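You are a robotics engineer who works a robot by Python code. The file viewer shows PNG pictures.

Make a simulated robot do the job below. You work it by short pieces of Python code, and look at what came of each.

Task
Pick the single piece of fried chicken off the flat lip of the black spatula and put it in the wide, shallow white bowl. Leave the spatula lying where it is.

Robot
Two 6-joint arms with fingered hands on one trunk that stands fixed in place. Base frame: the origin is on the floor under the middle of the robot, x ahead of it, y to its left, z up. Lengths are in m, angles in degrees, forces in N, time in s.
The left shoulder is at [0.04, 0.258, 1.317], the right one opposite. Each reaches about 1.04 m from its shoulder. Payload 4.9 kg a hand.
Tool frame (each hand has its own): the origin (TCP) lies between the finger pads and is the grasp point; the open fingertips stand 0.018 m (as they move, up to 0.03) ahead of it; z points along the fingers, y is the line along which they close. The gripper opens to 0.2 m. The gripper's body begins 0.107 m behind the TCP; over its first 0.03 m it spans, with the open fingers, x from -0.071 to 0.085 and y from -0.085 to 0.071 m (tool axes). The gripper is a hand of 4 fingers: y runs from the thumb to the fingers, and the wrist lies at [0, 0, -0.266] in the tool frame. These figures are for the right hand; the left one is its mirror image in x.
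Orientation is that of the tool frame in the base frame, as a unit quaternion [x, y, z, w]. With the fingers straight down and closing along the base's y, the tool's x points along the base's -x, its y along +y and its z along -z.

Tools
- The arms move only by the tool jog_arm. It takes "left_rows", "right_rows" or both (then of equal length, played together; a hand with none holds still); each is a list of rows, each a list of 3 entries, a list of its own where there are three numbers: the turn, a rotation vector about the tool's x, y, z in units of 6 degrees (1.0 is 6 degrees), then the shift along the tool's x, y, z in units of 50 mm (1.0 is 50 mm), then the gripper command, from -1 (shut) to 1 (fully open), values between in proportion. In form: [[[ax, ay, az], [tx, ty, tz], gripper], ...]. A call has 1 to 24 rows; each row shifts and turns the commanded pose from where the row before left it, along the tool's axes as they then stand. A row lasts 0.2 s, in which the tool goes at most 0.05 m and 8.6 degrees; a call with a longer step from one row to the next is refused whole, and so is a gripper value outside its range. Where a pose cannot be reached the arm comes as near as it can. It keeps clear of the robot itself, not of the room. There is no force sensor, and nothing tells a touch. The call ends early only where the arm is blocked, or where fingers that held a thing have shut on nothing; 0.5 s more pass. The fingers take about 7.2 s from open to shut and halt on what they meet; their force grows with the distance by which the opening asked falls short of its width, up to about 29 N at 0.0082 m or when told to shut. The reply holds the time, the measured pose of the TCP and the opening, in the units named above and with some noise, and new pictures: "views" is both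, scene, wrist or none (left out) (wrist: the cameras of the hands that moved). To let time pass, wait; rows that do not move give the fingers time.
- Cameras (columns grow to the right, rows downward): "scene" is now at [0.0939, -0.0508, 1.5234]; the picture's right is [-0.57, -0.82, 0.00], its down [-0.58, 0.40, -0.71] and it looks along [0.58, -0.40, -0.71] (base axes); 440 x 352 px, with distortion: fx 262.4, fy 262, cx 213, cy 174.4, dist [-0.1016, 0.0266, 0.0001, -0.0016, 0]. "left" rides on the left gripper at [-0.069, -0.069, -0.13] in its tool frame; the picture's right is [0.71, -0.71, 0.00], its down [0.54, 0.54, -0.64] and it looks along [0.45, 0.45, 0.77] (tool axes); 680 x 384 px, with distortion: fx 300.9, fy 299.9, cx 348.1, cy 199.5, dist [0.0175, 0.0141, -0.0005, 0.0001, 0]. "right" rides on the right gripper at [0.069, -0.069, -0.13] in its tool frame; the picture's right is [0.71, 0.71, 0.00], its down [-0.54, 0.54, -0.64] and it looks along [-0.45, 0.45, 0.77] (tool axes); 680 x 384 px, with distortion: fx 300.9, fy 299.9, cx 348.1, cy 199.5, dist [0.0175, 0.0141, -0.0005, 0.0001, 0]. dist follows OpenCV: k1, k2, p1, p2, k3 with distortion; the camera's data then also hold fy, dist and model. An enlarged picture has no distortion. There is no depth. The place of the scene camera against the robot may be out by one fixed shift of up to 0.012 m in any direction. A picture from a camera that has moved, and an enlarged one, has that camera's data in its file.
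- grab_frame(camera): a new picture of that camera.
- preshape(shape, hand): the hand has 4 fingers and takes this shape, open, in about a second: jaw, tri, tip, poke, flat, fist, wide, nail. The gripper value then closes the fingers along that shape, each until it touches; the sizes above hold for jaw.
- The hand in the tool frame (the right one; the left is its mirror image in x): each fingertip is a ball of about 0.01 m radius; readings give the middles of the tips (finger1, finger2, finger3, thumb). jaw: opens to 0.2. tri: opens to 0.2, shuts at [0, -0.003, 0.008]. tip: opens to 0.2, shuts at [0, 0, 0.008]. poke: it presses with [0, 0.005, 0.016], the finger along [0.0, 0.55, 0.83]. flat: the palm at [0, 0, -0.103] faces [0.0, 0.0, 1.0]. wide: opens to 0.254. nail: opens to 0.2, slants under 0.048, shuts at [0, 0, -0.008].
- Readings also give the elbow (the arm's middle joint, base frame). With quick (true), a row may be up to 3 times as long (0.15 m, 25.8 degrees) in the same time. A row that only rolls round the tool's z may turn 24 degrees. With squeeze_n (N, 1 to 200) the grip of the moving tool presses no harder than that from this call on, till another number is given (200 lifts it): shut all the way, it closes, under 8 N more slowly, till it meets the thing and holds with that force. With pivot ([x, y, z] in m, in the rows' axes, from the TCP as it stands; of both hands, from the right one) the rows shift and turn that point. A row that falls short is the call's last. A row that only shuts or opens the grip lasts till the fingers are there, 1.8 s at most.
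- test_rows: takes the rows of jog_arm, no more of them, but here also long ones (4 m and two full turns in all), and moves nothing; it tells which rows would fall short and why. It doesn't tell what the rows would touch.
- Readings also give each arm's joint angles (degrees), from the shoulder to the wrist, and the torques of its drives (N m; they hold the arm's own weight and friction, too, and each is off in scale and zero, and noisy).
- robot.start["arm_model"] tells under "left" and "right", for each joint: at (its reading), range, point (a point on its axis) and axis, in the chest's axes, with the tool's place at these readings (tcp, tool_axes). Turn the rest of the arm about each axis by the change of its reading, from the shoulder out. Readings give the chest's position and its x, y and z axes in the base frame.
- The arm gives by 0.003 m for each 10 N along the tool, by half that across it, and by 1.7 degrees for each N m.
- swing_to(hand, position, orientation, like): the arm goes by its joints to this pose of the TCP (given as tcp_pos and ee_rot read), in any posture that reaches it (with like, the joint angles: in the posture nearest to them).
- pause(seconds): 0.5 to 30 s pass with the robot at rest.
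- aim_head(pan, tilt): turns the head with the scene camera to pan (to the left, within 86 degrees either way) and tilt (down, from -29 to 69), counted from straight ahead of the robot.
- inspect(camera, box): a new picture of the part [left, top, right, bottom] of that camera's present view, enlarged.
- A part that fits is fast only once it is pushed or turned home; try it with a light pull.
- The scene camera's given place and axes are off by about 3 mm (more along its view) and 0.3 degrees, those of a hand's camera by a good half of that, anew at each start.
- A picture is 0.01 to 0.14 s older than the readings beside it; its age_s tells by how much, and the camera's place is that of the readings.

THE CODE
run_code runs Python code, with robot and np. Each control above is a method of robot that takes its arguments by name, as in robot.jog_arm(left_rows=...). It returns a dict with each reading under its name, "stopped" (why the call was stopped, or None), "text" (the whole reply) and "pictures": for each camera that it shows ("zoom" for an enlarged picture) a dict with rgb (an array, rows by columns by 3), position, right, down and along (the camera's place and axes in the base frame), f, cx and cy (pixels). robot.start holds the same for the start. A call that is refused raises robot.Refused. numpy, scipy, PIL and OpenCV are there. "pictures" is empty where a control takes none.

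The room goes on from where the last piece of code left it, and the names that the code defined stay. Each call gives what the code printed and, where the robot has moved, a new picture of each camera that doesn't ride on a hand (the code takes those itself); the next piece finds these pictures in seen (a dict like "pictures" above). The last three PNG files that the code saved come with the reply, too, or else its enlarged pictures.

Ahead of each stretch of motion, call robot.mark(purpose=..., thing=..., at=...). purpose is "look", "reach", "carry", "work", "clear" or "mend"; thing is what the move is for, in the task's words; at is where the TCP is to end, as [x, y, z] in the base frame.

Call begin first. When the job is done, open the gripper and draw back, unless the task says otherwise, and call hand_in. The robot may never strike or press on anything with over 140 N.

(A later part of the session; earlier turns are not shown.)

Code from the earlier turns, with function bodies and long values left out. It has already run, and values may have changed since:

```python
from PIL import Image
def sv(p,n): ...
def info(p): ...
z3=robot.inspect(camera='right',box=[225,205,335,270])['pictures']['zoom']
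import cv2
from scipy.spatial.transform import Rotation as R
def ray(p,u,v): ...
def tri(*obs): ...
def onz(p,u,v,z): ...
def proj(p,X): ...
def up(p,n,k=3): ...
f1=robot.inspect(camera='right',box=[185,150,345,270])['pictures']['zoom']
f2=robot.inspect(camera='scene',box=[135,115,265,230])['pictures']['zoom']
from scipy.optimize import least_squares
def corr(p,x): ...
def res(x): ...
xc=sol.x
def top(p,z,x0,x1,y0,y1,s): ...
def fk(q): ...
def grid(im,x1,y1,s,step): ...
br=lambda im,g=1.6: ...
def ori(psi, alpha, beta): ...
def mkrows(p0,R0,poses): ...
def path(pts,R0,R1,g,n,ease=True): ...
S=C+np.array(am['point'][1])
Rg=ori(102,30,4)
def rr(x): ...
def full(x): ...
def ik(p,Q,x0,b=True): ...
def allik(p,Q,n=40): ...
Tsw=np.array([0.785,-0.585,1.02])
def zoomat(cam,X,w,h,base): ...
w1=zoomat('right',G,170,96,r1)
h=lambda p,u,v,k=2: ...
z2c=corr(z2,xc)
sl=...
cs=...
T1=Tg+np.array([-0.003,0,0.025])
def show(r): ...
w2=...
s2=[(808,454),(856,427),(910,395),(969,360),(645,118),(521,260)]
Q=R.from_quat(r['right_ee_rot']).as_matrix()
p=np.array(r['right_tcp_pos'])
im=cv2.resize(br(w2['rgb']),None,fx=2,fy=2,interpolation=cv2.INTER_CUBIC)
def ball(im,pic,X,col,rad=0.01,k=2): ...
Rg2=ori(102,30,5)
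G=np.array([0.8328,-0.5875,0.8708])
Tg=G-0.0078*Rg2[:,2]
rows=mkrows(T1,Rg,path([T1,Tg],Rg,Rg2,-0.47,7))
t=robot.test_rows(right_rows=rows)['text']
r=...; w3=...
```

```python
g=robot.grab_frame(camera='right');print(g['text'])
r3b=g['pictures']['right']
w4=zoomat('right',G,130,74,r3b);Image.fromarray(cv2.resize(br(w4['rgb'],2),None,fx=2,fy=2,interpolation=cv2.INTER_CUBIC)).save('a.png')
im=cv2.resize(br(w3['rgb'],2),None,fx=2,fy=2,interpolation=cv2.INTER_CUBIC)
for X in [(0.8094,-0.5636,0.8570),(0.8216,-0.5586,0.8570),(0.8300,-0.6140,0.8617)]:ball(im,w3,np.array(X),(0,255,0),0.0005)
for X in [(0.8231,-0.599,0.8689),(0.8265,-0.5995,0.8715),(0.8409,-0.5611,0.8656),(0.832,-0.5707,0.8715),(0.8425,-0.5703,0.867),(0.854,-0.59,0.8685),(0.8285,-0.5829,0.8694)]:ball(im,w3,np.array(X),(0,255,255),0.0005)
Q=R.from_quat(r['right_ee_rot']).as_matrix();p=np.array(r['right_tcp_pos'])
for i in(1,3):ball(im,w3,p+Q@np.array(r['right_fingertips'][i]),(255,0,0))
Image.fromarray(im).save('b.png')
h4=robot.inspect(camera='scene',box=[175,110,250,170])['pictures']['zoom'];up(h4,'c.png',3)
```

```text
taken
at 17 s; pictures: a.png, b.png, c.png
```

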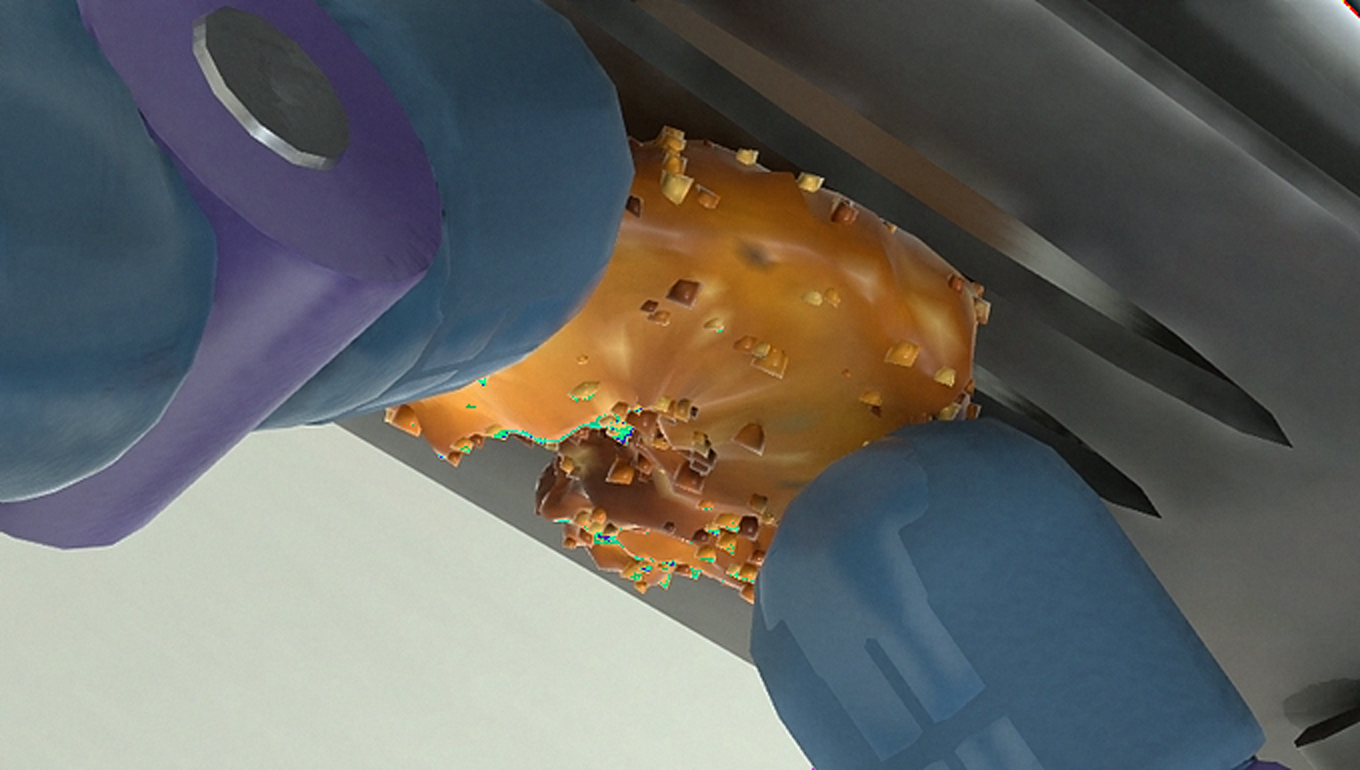

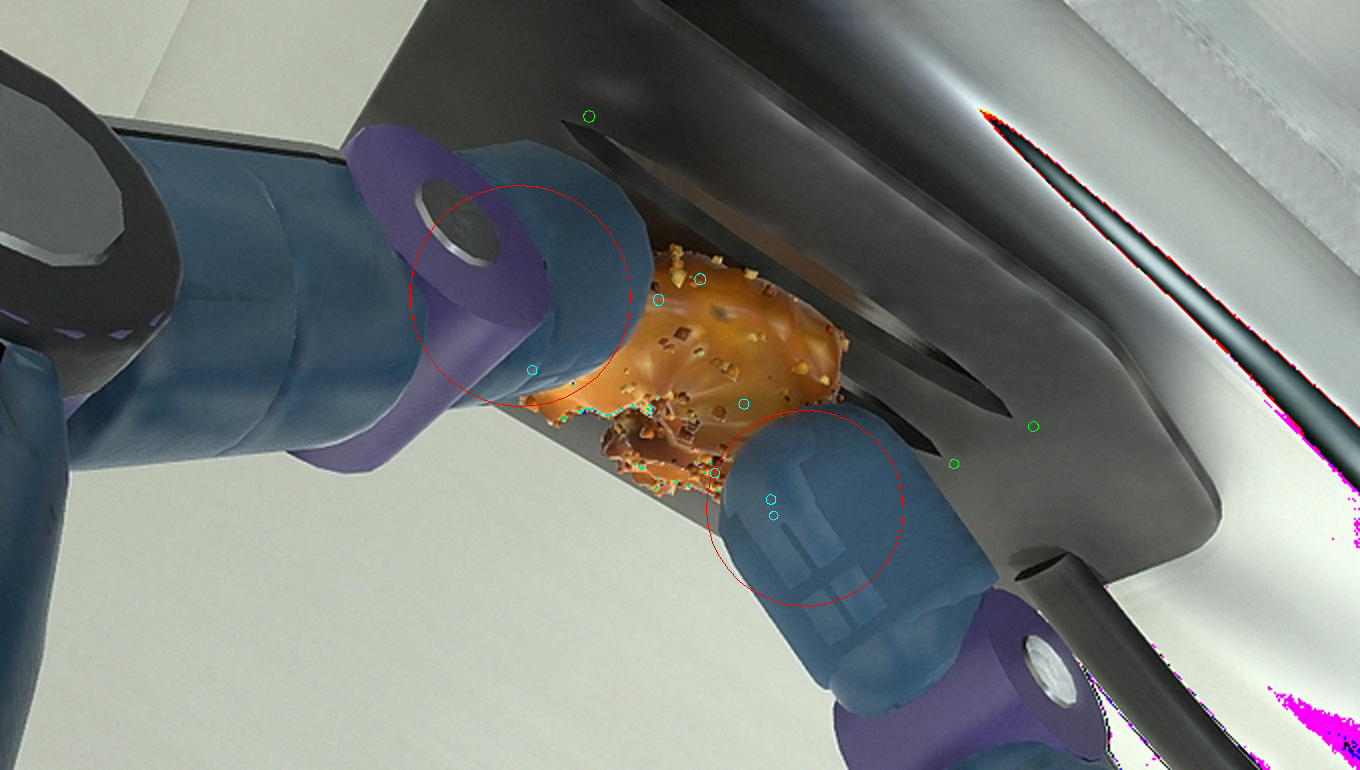

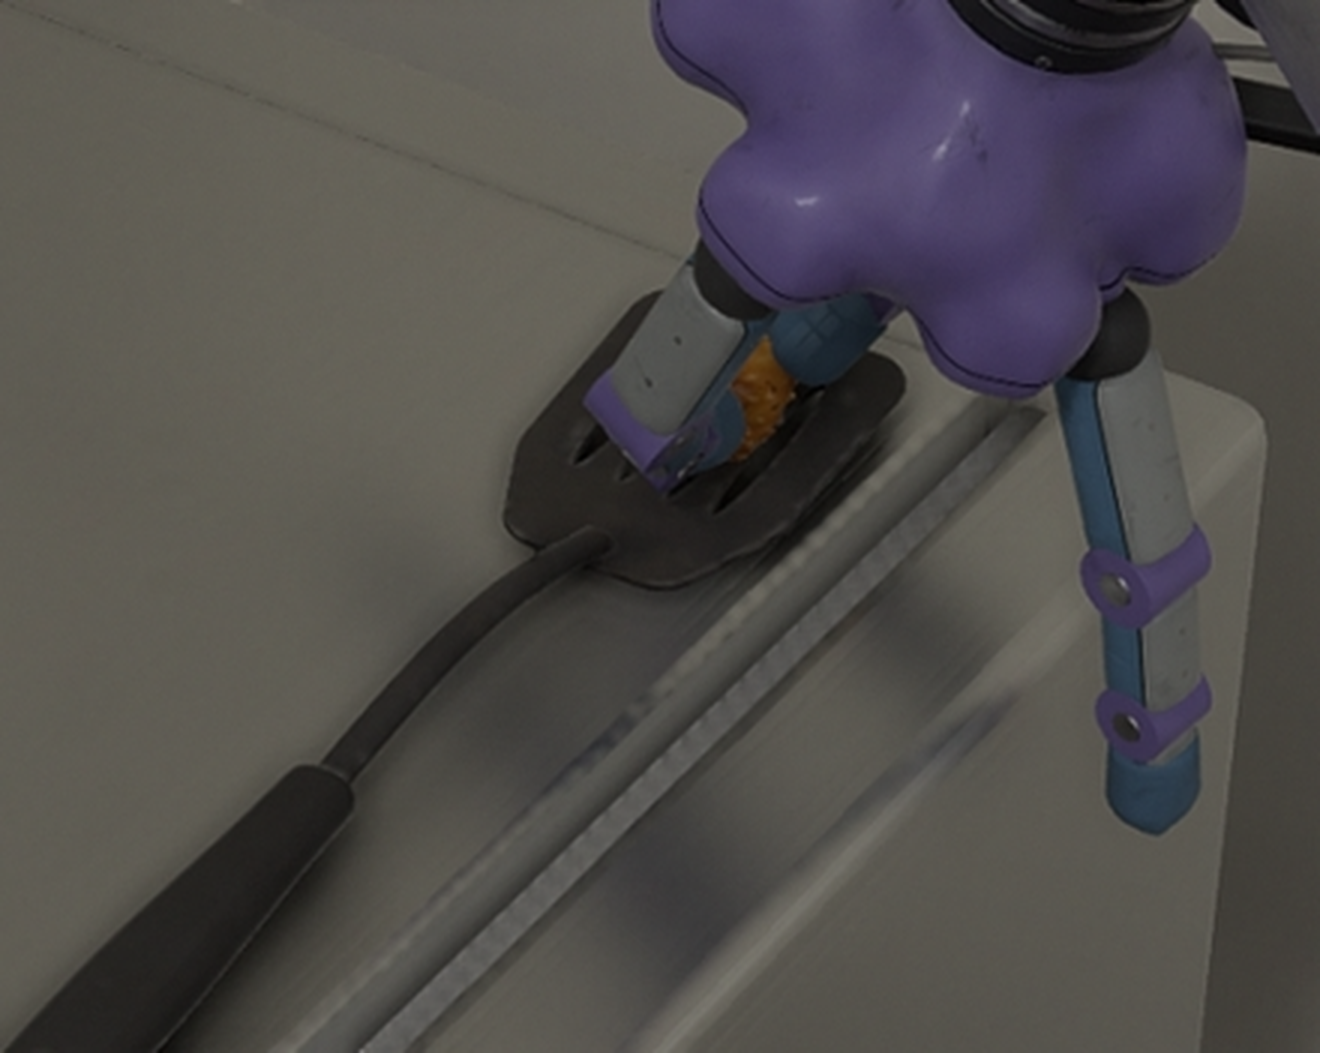

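```python
br=lambda im,g=1.6:np.clip(im*float(g),0,255).astype('u1')
robot.mark(purpose='carry',thing='piece of fried chicken',at=[0.872,-0.213,0.885])
T2=Tg+np.array([-0.003,0,0.03])
r=robot.jog_arm(right_rows=mkrows(Tg,Rg2,path([Tg,T2],Rg2,Rg2,-1,6)));show(r)
def look(r,box):
    global rp,wp,hp
    Q=R.from_quat(r['right_ee_rot']).as_matrix();p=np.array(r['right_tcp_pos'])
    rp=robot.grab_frame(camera='right')['pictures']['right'];up(rp,'a.png',2)
    wp=zoomat('right',p+0.01*Q[:,2],240,136,rp);Image.fromarray(cv2.resize(br(wp['rgb'],1.4),None,fx=2,fy=2,interpolation=cv2.INTER_CUBIC)).save('b.png')
    hp=robot.inspect(camera='scene',box=box)['pictures']['zoom'];up(hp,'c.png',3)
look(r,[175,100,255,170])
```

```text
stopped in row 5 (right hand): the held thing left the tool; the commanded pose is now the measured one 18.1 [ 0.8271 -0.588   0.9023] [-0.11, 0.959, -0.014, 0.262] gap 0.0069 [[0.1464, 0.0009, -0.0135], [0.0002, 0.0131, 0.0089], [-0.146, 0.0, -0.0131], [0.0005, -0.0139, 0.0082]] [54.4, 27.9, 0.0, 34.0, 51.7, -76.3, -107.5] [33.77, 10.72, 0.66, 9.04, 0.45, 0.65, 0.08]
[array([ 0.6973, -0.6195,  0.8408]), array([ 0.8288, -0.575 ,  0.8934]), array([ 0.9429, -0.5565,  0.9865]), array([ 0.8337, -0.6014,  0.8962])]
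at 18 s; pictures: scene, a.png, b.png, c.png
```

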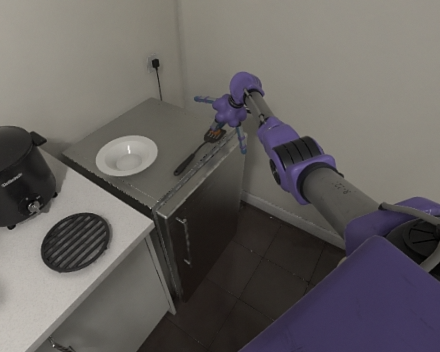

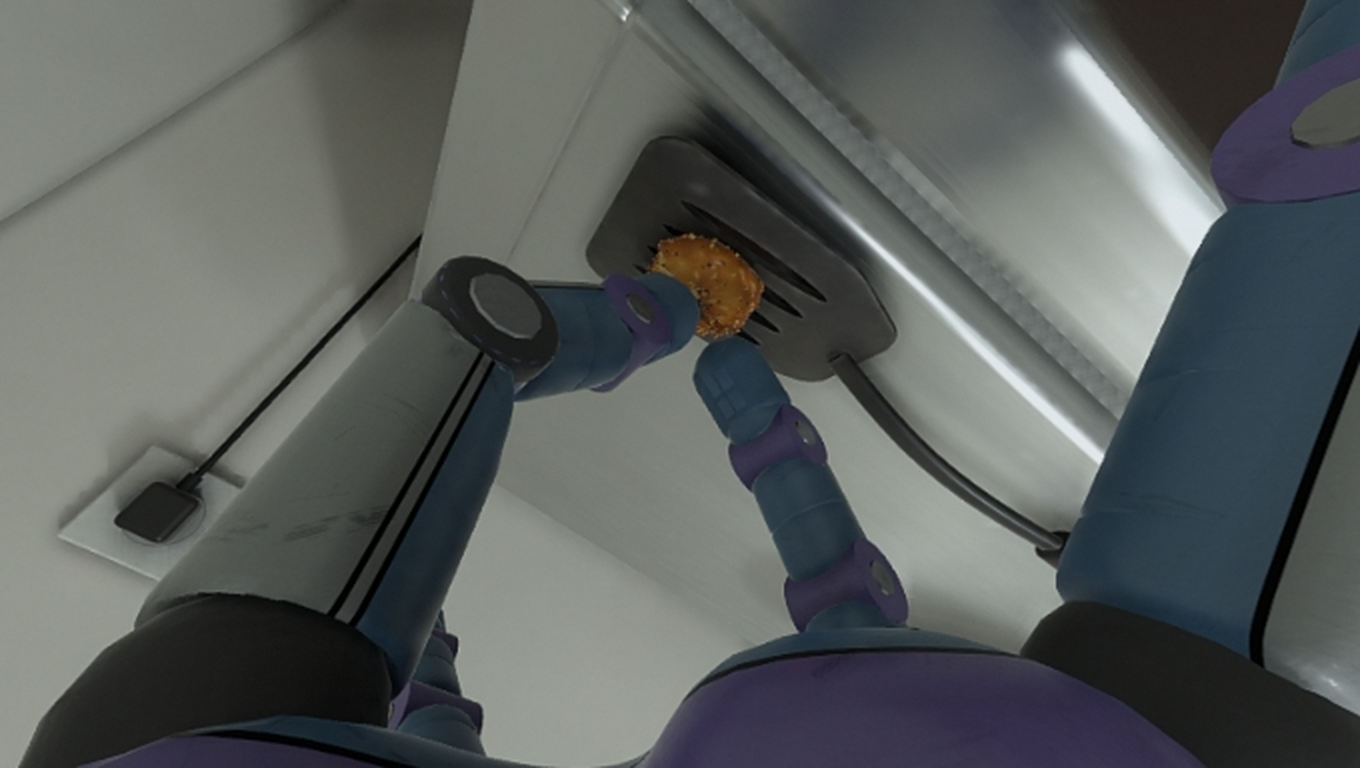

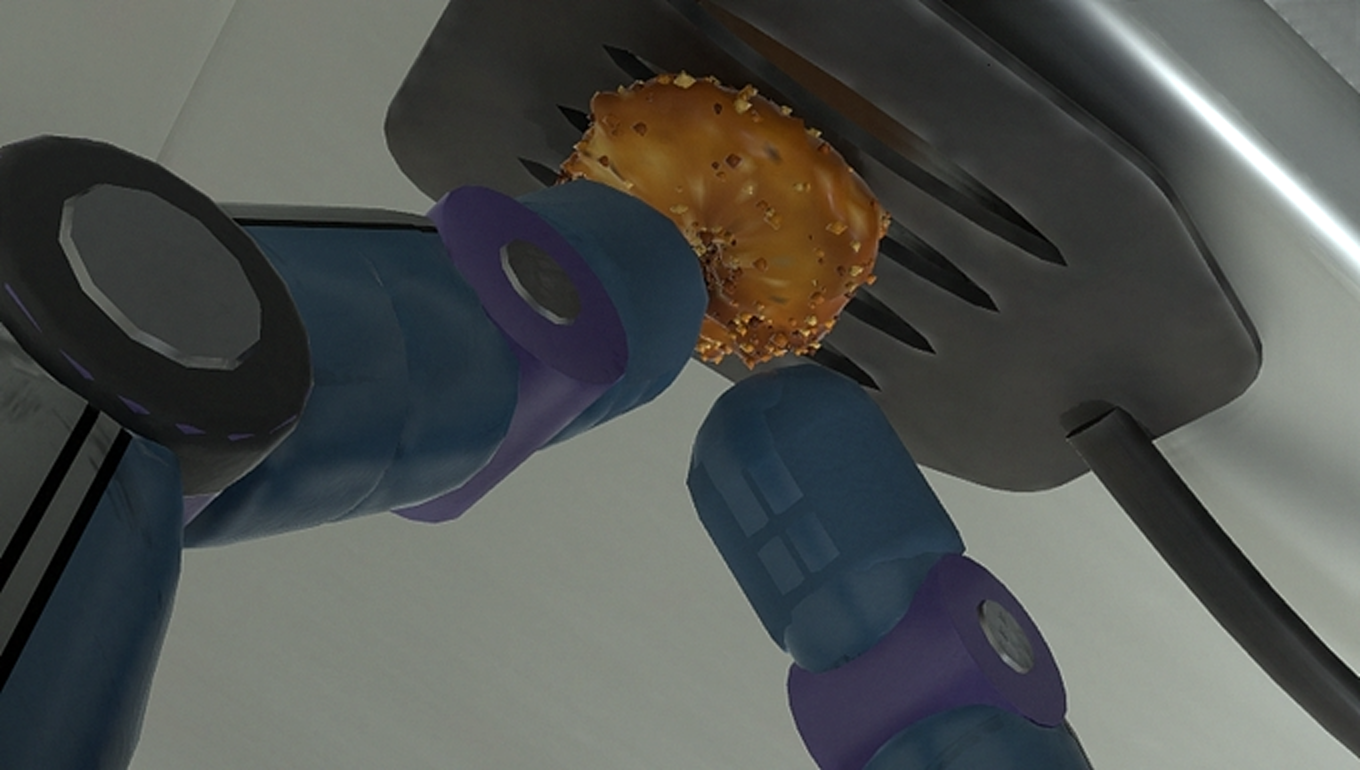

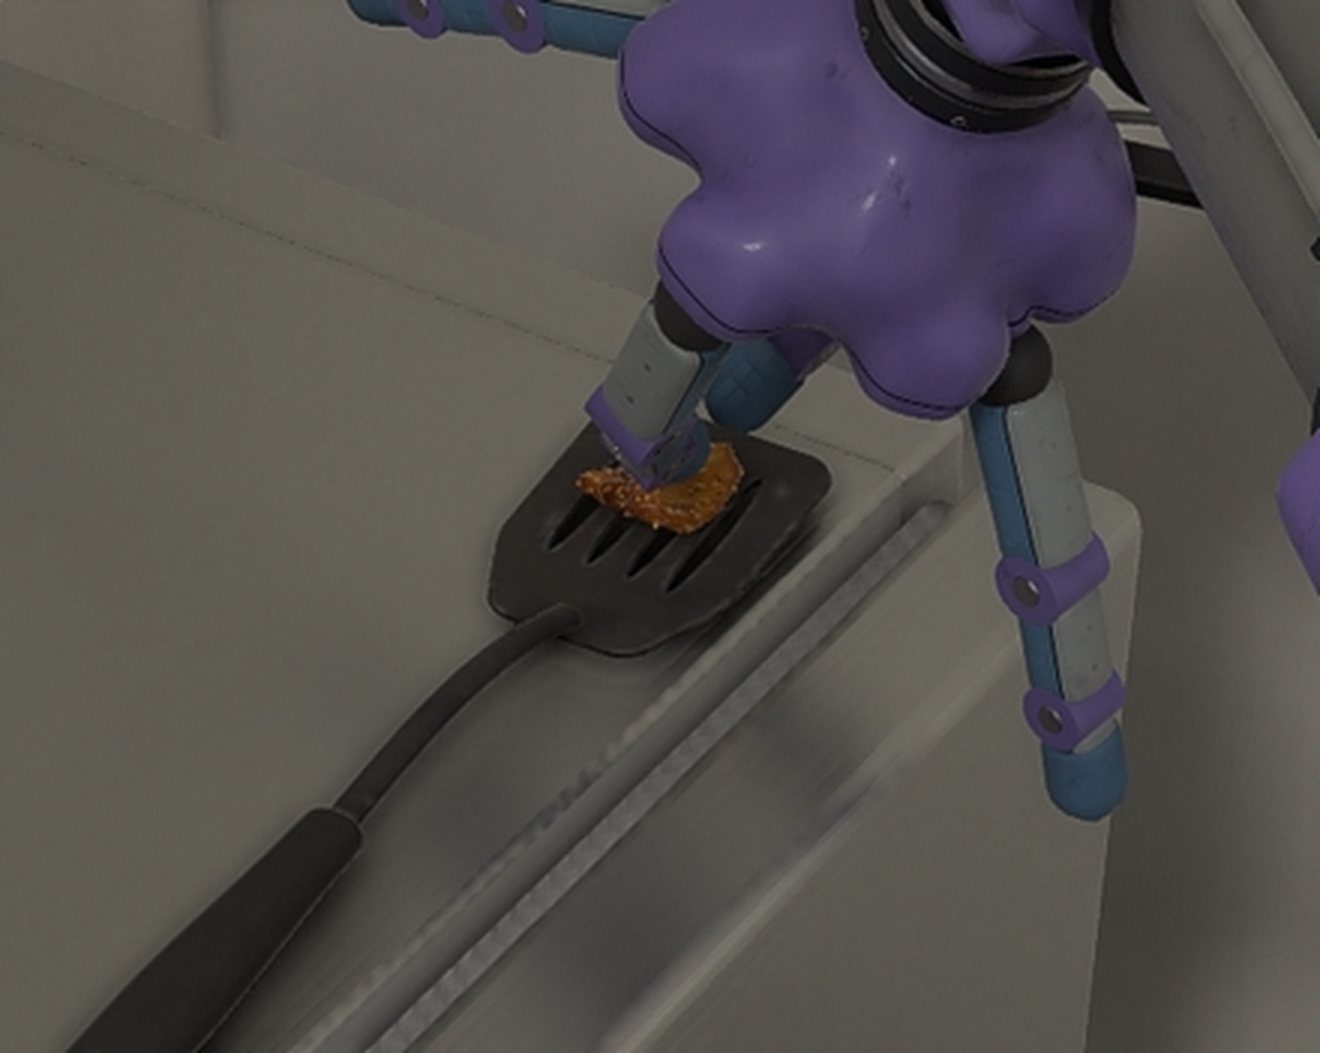

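```python
robot.mark(purpose='mend',thing='piece of fried chicken',at=[0.832,-0.588,0.874])
r=robot.jog_arm(right_rows=[[[0,0,0],[0,0,0],-0.44]]);show(r)
look(r,[175,100,255,170]);w5=wp;h5=corr(hp,xc)
a=grid(br(top(w5,0.868,0.79,0.88,-0.63,-0.54,0.00015)),0.88,-0.54,0.00015,0.01)
b=grid(br(top(h5,0.868,0.79,0.88,-0.63,-0.54,0.00015)),0.88,-0.54,0.00015,0.01)
Image.fromarray(np.hstack([a,b])).save('d.png')
```

```text
None 19.1 [ 0.8271 -0.5881  0.9018] [-0.111, 0.959, -0.014, 0.262] gap 0.0547 [[0.1464, 0.0009, -0.0135], [0.0, 0.0361, 0.0081], [-0.146, 0.0, -0.0131], [0.0002, -0.0369, 0.0079]] [54.5, 27.9, 0.0, 33.8, 51.7, -76.3, -107.7] [33.18, 10.55, 0.42, 9.56, 0.38, 0.71, 0.08]
[array([ 0.6974, -0.6199,  0.8403]), array([ 0.8238, -0.5526,  0.8917]), array([ 0.9429, -0.5564,  0.986 ]), array([ 0.8385, -0.6239,  0.898 ])]
at 19 s; pictures: scene, b.png, c.png, d.png
```

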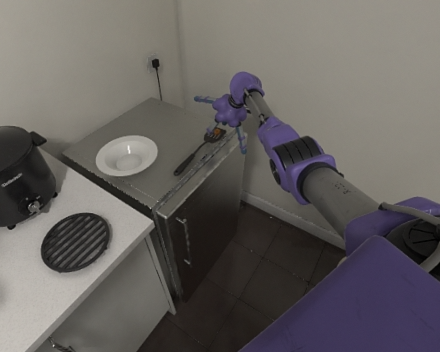

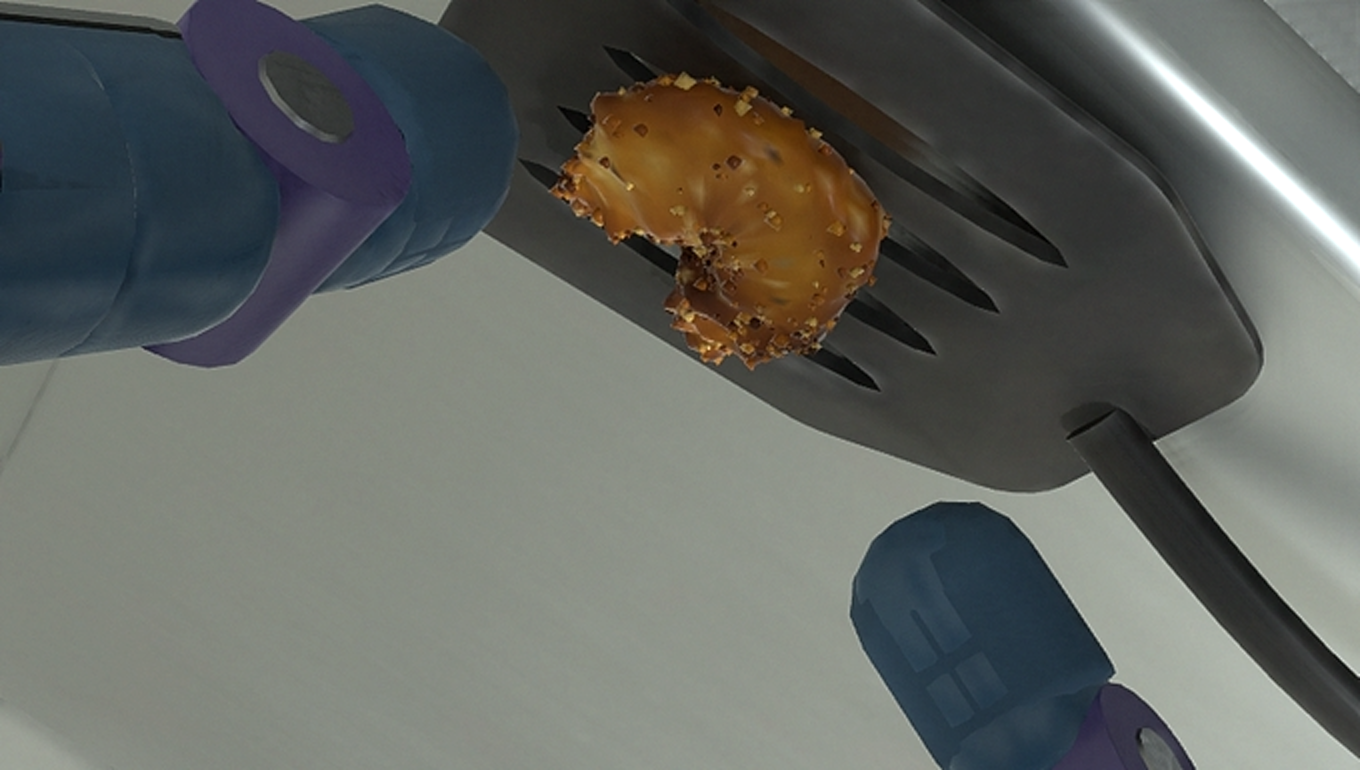

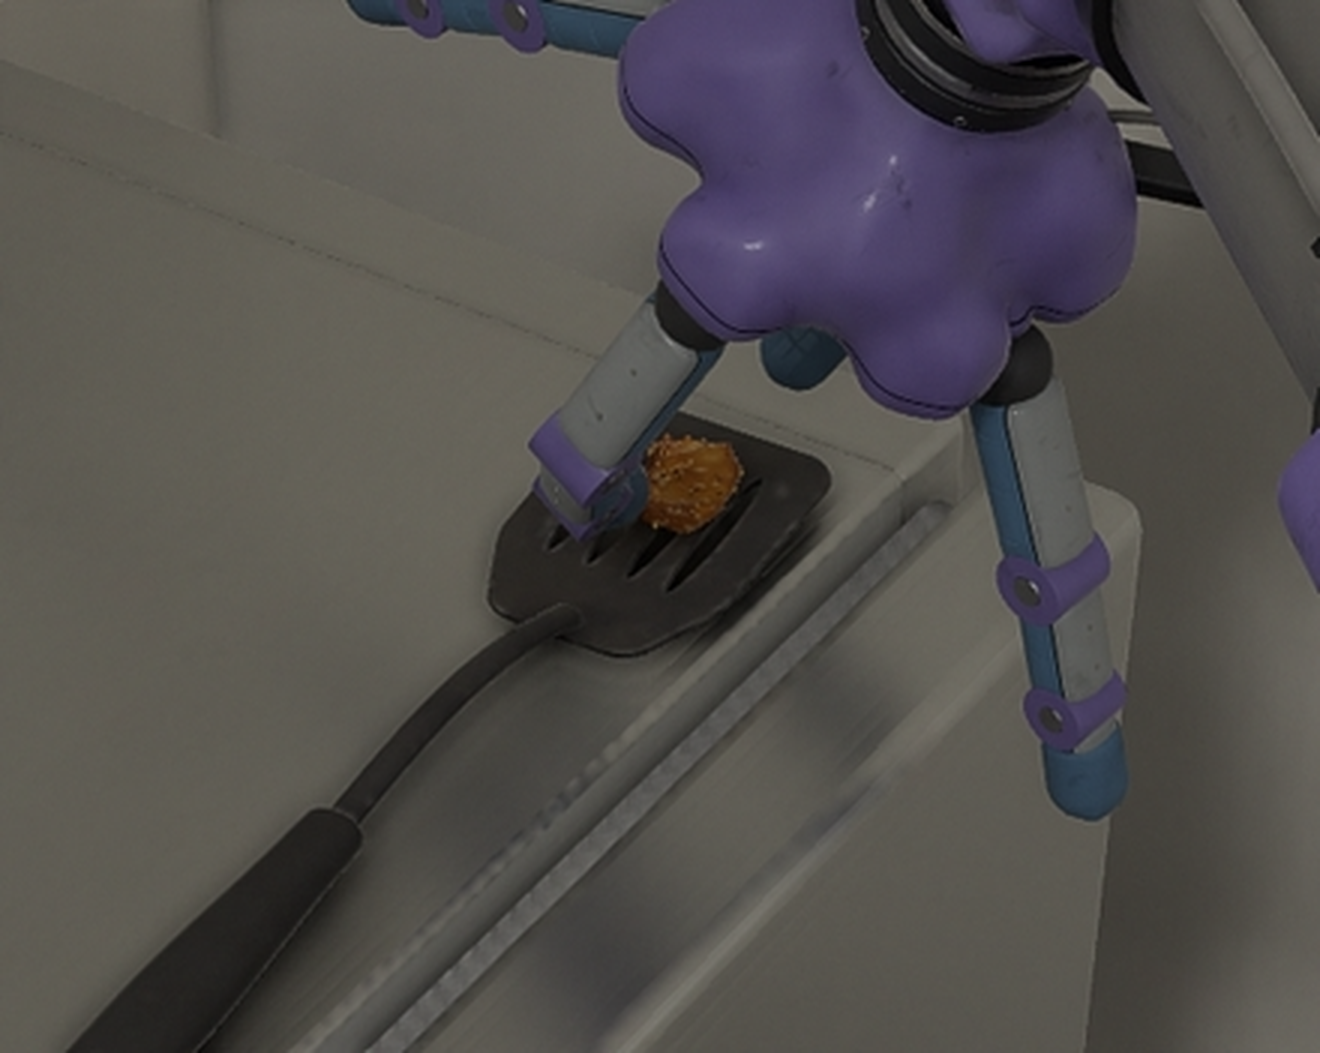

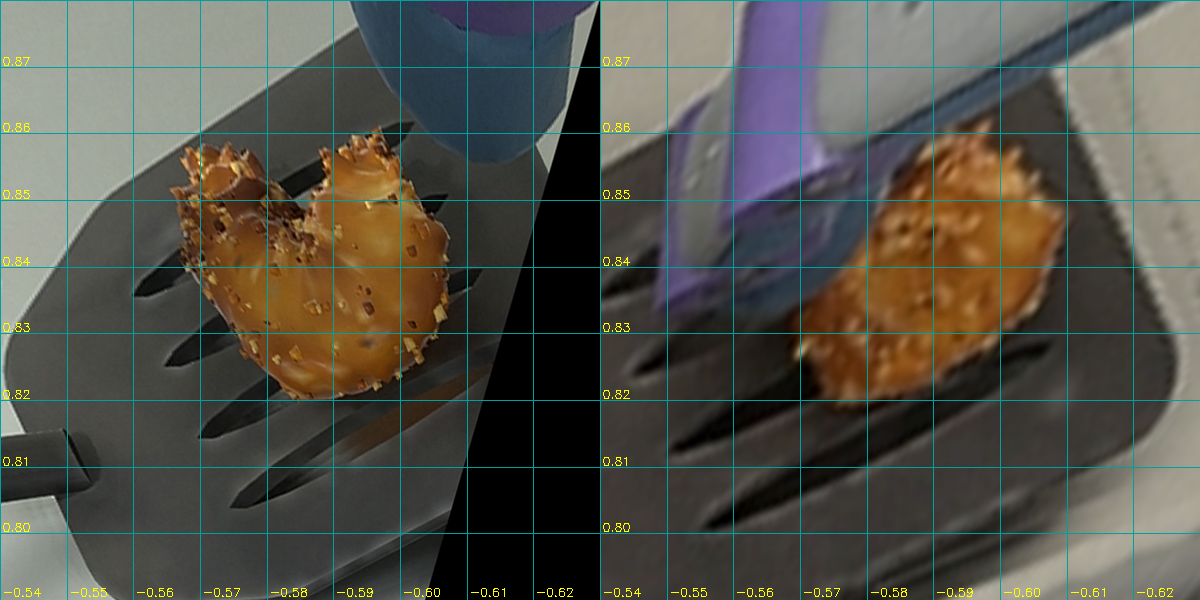

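```python
F=[((0.8236,-0.5985,0.8688),(772,154)),((0.8268,-0.5993,0.8712),(733,162)),((0.836,-0.604,0.8726),(641,130)),((0.8213,-0.594,0.8685),(800,187)),((0.8177,-0.5901,0.8698),(836,228)),((0.8164,-0.5841,0.8699),(857,272)),((0.8285,-0.5829,0.8694),(761,266)),((0.8351,-0.5924,0.8721),(678,210)),((0.8266,-0.5785,0.87),(779,300)),((0.8266,-0.6034,0.8671),(745,103)),((0.8314,-0.6069,0.8693),(685,81)),((0.854,-0.59,0.8685),(552,193))]
c0=np.array([0.832,-0.589,0.866]);nb=np.array([-0.025,0.065,1]);nb/=np.linalg.norm(nb)
def mv(x,X):return R.from_rotvec(nb*x[2]).apply(np.array(X)-c0)+c0+[x[0],x[1],0.025*x[0]-0.065*x[1]]
so=least_squares(lambda x:np.concatenate([proj(w5,mv(x,X))-(np.array(u)/2-.5) for X,u in F]),[0,0,0]);xm=so.x;print(xm[:2],np.degrees(xm[2]),so.fun.round(1))
for a,b in [((550,549),(880,390)),((589,562),(936,354)),((628,576),(999,313)),((668,590),(1068,267))]:print(tri(h(h5,*a,3),h(w5,*b)))
print('left crumb',tri(h(h5,657,526,3),h(w5,872,281)))
# silhouette carving of the first pose
def mask(p):
    x=p['rgb'].astype(float);m=((x[...,0]>1.45*x[...,2]+4)&(x[...,0]>x[...,1]*1.15)).astype('u1')
    m=cv2.morphologyEx(m,cv2.MORPH_CLOSE,np.ones((5,5)));return cv2.dilate(m,np.ones((3,3)))
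xs=np.arange(0.805,0.86,0.0005);ys=np.arange(-0.615,-0.555,0.0005);zs=np.arange(0.857,0.8735,0.0005)
V=np.stack(np.meshgrid(xs,ys,zs,indexing='ij'),-1).reshape(-1,3);ok=np.ones(len(V),bool)
for pic in(z2c,z3,w1,w2):
    m=mask(pic);D=V-pic['position'];c=D@pic['along']
    u=np.clip(np.round(pic['cx']+pic['f']*(D@pic['right'])/c).astype(int),0,m.shape[1]-1);v=np.clip(np.round(pic['cy']+pic['f']*(D@pic['down'])/c).astype(int),0,m.shape[0]-1)
    ok&=m[v,u]>0
hb=lambda X:0.8572+0.025*(X[...,0]-0.8338)-0.065*(X[...,1]+0.5538)
W=mv(xm,V[ok]);hh=W[:,2]-hb(W)
ims=[]
for h0 in(0.006,0.009):
    im=np.zeros((600,600,3),'u1')
    for X in W[np.abs(hh-h0)<0.0005]:cv2.circle(im,(int((-0.54-X[1])/0.00015),int((0.88-X[0])/0.00015)),2,(200,120,30),-1)
    ims.append(grid(im,0.88,-0.54,0.00015,0.01));print(W[np.abs(hh-h0)<0.0005].mean(0))
Image.fromarray(np.hstack(ims)).save('a.png')
```

```text
[ 0.00713575 -0.00051596] -20.014216543744567 [ 0.5  0.4  0.6 -0.1 -1.7 -1.1  1.6  0.6  0.8  0.1  1.  -0.1 -0.  -0.8
 -0.8  0.4  1.9 -0.7 -1.4  0.4 -1.   2.9 -1.7 -1.9]
(array([ 0.848 , -0.5483,  0.8562]), [np.float64(0.0004), np.float64(0.0004)])
(array([ 0.8363, -0.5537,  0.8565]), [np.float64(0.0004), np.float64(0.0004)])
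(array([ 0.8246, -0.5591,  0.8566]), [np.float64(0.0005), np.float64(0.0005)])
(array([ 0.8128, -0.5646,  0.8567]), [np.float64(0.0005), np.float64(0.0005)])
left crumb (array([ 0.8309, -0.5732,  0.8643]), [np.float64(0.0003), np.float64(0.0003)])
[ 0.84191285 -0.58740192  0.86559088]
[ 0.83947637 -0.58758031  0.86853936]
at 19 s; pictures: a.png
```

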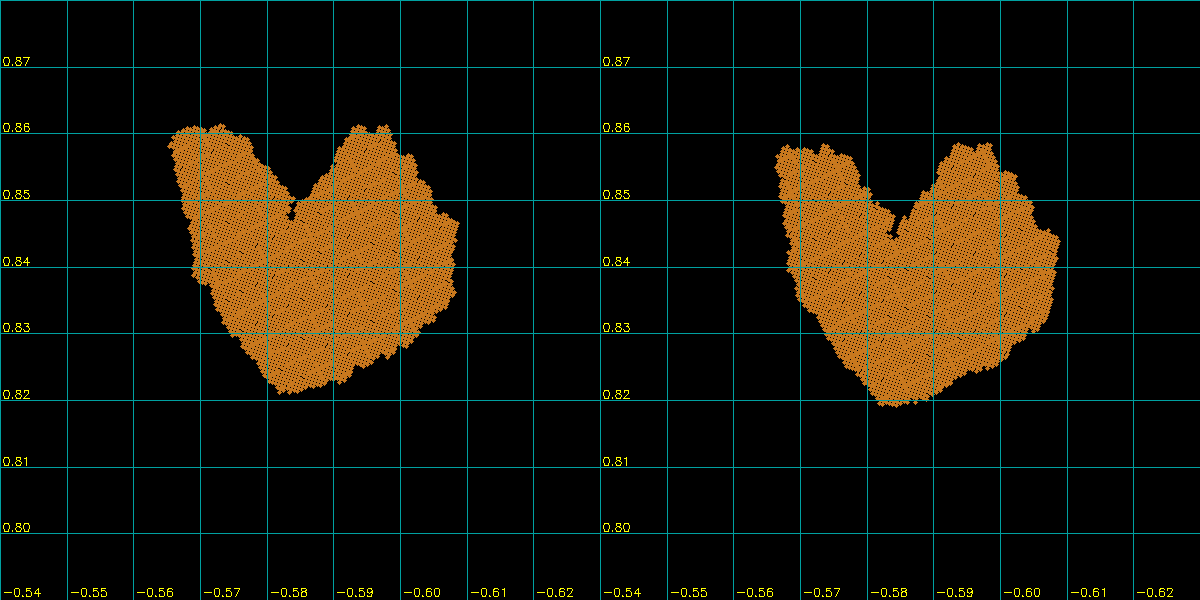

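```python
Pc=np.array([0.8271,-0.588,0.902]);Rc=R.from_quat(r['right_ee_rot']).as_matrix()
Rg3=ori(97,29.5,4.5)
G=np.array([0.8403,-0.5880,0.8672]);Tg3=G-0.0078*Rg3[:,2]
print(np.linalg.norm(Tg3-0.266*Rg3[:,2]-S),np.linalg.norm(Tg-0.266*Rg2[:,2]-S))
f=Tg3+Rg3@[0.146,0,-0.013];print('door',(f[:2]-[0.7747,-0.7097])@[-0.932,-0.363])
rows=mkrows(Pc,Rc,path([Pc,Tg3+[0,0,0.014],Tg3],Rc,Rg3,-0.48,8))
t=robot.test_rows(right_rows=rows)['text'];print(t)
if 'fall short' not in t:
    robot.mark(purpose='mend',thing='piece of fried chicken',at=Tg3.round(3).tolist())
    r=robot.jog_arm(right_rows=rows);show(r);print(Tg3)
    look(r,[175,100,255,170])
```

```text
0.7694657513144101 0.7648608081539556
door 0.028822546808853686
every row is in reach
right fingertips at the last pose, as now bent (base frame): [[0.703, -0.608, 0.814], [0.834, -0.551, 0.865], [0.954, -0.566, 0.957], [0.843, -0.624, 0.87]]
None 21.0 [ 0.8322 -0.5879  0.8741] [-0.069, 0.964, -0.02, 0.255] gap 0.0523 [[0.1437, 0.0009, -0.0105], [-0.0008, 0.0348, 0.0079], [-0.1425, 0.0009, -0.0109], [0.0001, -0.036, 0.0085]] [58.7, 26.0, 0.0, 23.9, 45.3, -68.5, -107.3] [32.68, 8.72, 0.13, 9.24, 0.1, 0.61, 0.13]
[array([ 0.7033, -0.6076,  0.8129]), array([ 0.8325, -0.5534,  0.8651]), array([ 0.9493, -0.5666,  0.9532]), array([ 0.8407, -0.6236,  0.8693])]
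[ 0.83642281 -0.58793942  0.87396785]
at 21 s; pictures: scene, a.png, b.png, c.png
```

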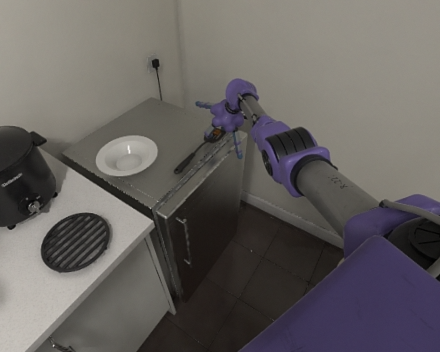

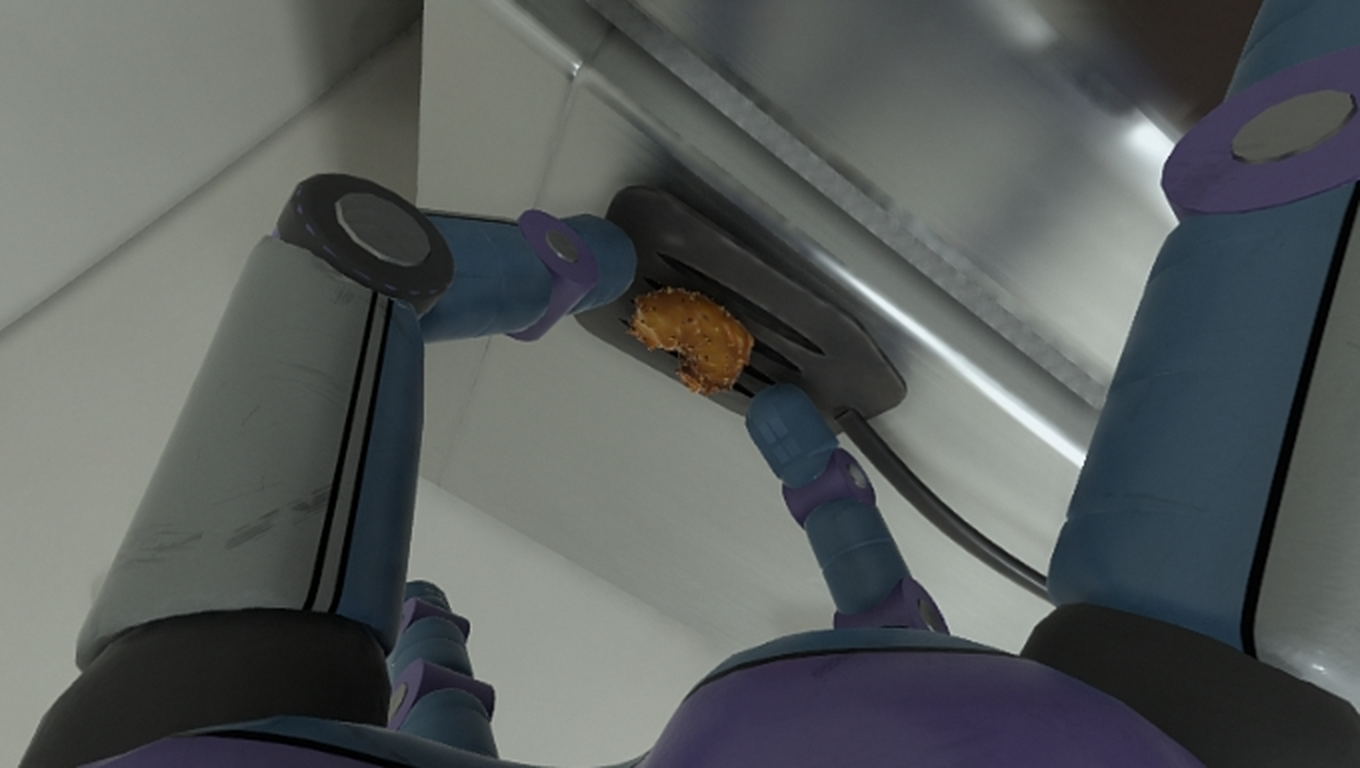

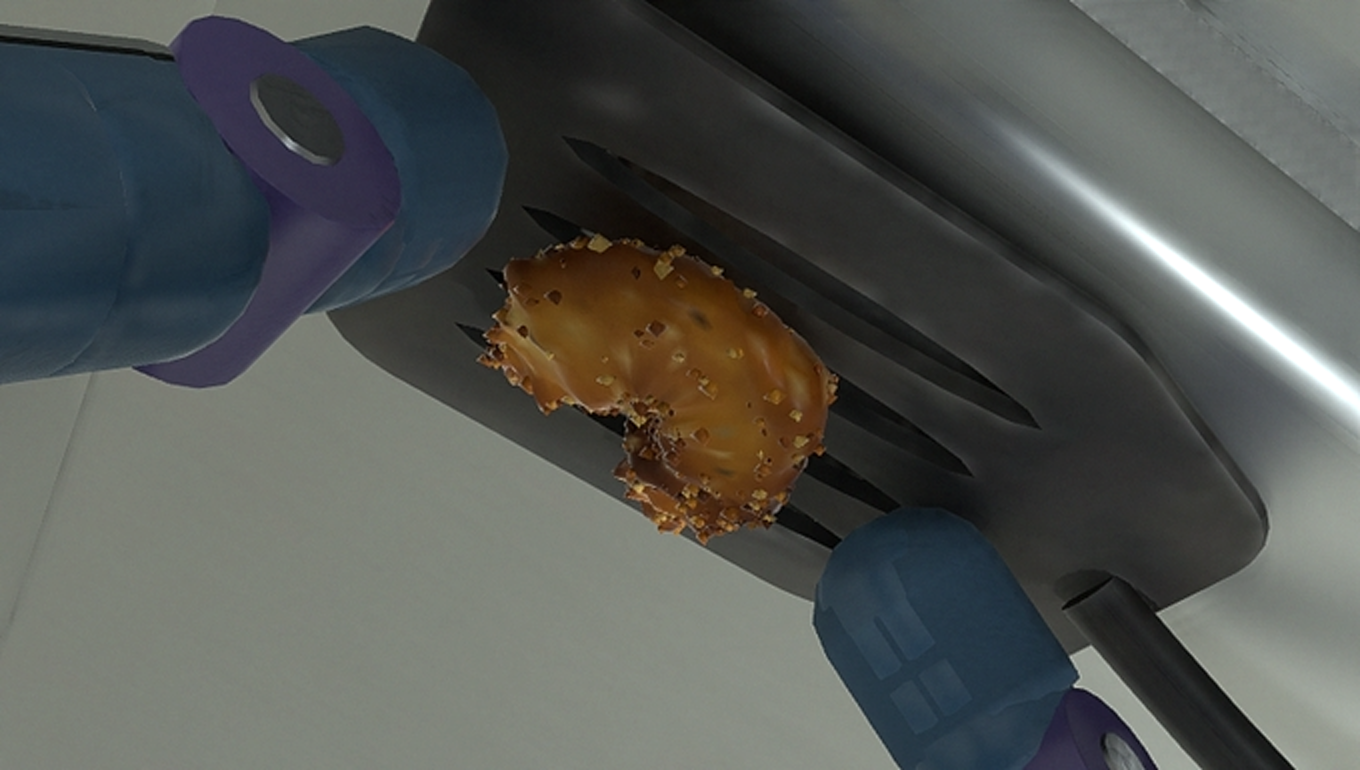

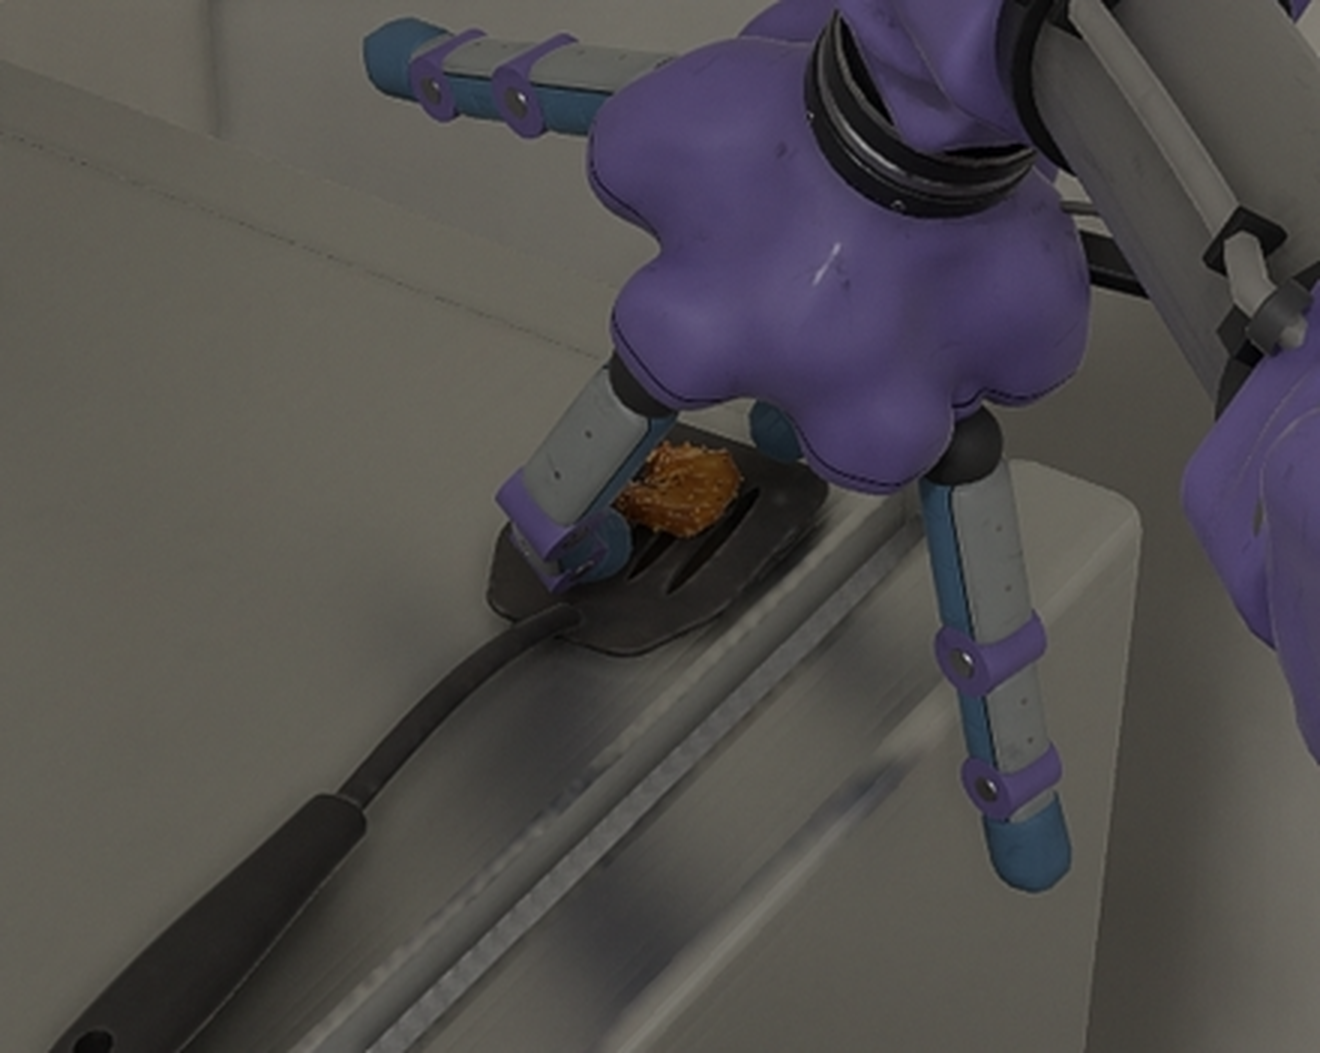

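```python
X,e=tri(h(f1,1140,105),h(corr(f2,xc),839,555,3));print(X,e,(X[:2]-[0.7747,-0.7097])@[-0.932,-0.363])
w6=wp;h6=corr(hp,xc)
U=[(699,319),(656,328),(555,297),(735,353),(774,398),(802,441),(701,435),(604,379),(724,472),(666,264),(599,243),(477,361)]
so=least_squares(lambda x:np.concatenate([proj(w6,mv(x,X)+[0,0,x[3]+x[4]*(X[1]+0.589)])-(np.array(u)/2-.5) for (X,_),u in zip(F,U)]+[3*(proj(h6,mv(x,(0.8182,-0.5787,0.8648))+[0,0,x[3]])-(np.array([656,529])/3-.5))]),[*xm,0,0]);print(so.x,xm,so.fun.round(1))
Q=R.from_quat(r['right_ee_rot']).as_matrix();p=np.array(r['right_tcp_pos'])
for uv in[(1028,852),(1012,785),(991,655),(960,447)]:
    o,d=ray(*h(h6,*uv,3));X=o+d*((p-o)@Q[:,1])/(d@Q[:,1]);print(X.round(4),(Q.T@(X-p)).round(4),(X[:2]-[0.7747,-0.7097])@[-0.932,-0.363])
```

```text
[ 0.6919 -0.4994  0.7783] [np.float64(0.0004), np.float64(0.0004)] 0.0008307000000000951
[ 9.22202287e-03  2.09053118e-04 -3.57902871e-01 -4.10947712e-03
  7.23956226e-02] [ 0.00713575 -0.00051596 -0.34931398] [ 0.4 -0.4  1.3 -0.1  0.3 -1.1 -0.2  0.1 -0.6 -1.2 -1.5  0.5 -1.8  0.4
 -0.2  1.3 -0.6  0.1 -0.6  0.   0.9  2.9 -0.8 -0.2  2.2  5.1]
[ 0.7027 -0.6082  0.8176] [ 0.142  -0.     -0.0149] 0.03026311765070813
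[ 0.709  -0.6059  0.8383] [ 0.126  -0.     -0.0298] 0.02349176184006677
[ 0.7173 -0.6018  0.8795] [ 0.0982 -0.     -0.0615] 0.014322875692151018
[ 0.7287 -0.5957  0.9418] [ 0.057 -0.    -0.11 ] 0.0014465910912901064
at 21 s; pictures: none, as the robot has not moved
```

```python
Rg4=ori(97.5,30.2,5.8)
G=np.array([0.8422,-0.5880,0.8680]);Tg4=G-0.0078*Rg4[:,2]
print(np.linalg.norm(Tg4-0.266*Rg4[:,2]-S),R.from_matrix(Rg3).as_quat().round(3),R.from_matrix(Rg4).as_quat().round(3))
rows=mkrows(Tg3,Rg3,path([Tg3,Tg3+[-0.002,0,0.008],Tg4+[0,0,0.008],Tg4],Rg3,Rg4,-0.48,6,ease=False))
t=robot.test_rows(right_rows=rows)['text'];print(t)
if 'fall short' not in t:
    robot.mark(purpose='mend',thing='piece of fried chicken',at=Tg4.round(3).tolist())
    r=robot.jog_arm(right_rows=rows);show(r);print(Tg4)
    look(r,[175,100,255,170])
```

```text
0.7668701884903173 [-0.069  0.964 -0.022  0.256] [-0.076  0.961 -0.032  0.263]
every row is in reach
right fingertips at the last pose, as now bent (base frame): [[0.708, -0.61, 0.813], [0.837, -0.553, 0.865], [0.953, -0.564, 0.956], [0.845, -0.623, 0.872]]
None 22.6 [ 0.8364 -0.5876  0.8761] [-0.076, 0.962, -0.029, 0.262] gap 0.053 [[0.1437, 0.0009, -0.0105], [-0.0008, 0.0348, 0.0079], [-0.1425, 0.0009, -0.0109], [0.0001, -0.036, 0.0085]] [57.9, 25.7, 0.0, 25.0, 44.4, -67.4, -107.9] [32.7, 8.94, 0.42, 9.14, 0.09, 0.48, 0.1]
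[array([ 0.7086, -0.6097,  0.8133]), array([ 0.8365, -0.5533,  0.8664]), array([ 0.952 , -0.5636,  0.9566]), array([ 0.8453, -0.6233,  0.8722])]
[ 0.83822109 -0.5878367   0.87470683]
at 23 s; pictures: scene, a.png, b.png, c.png
```

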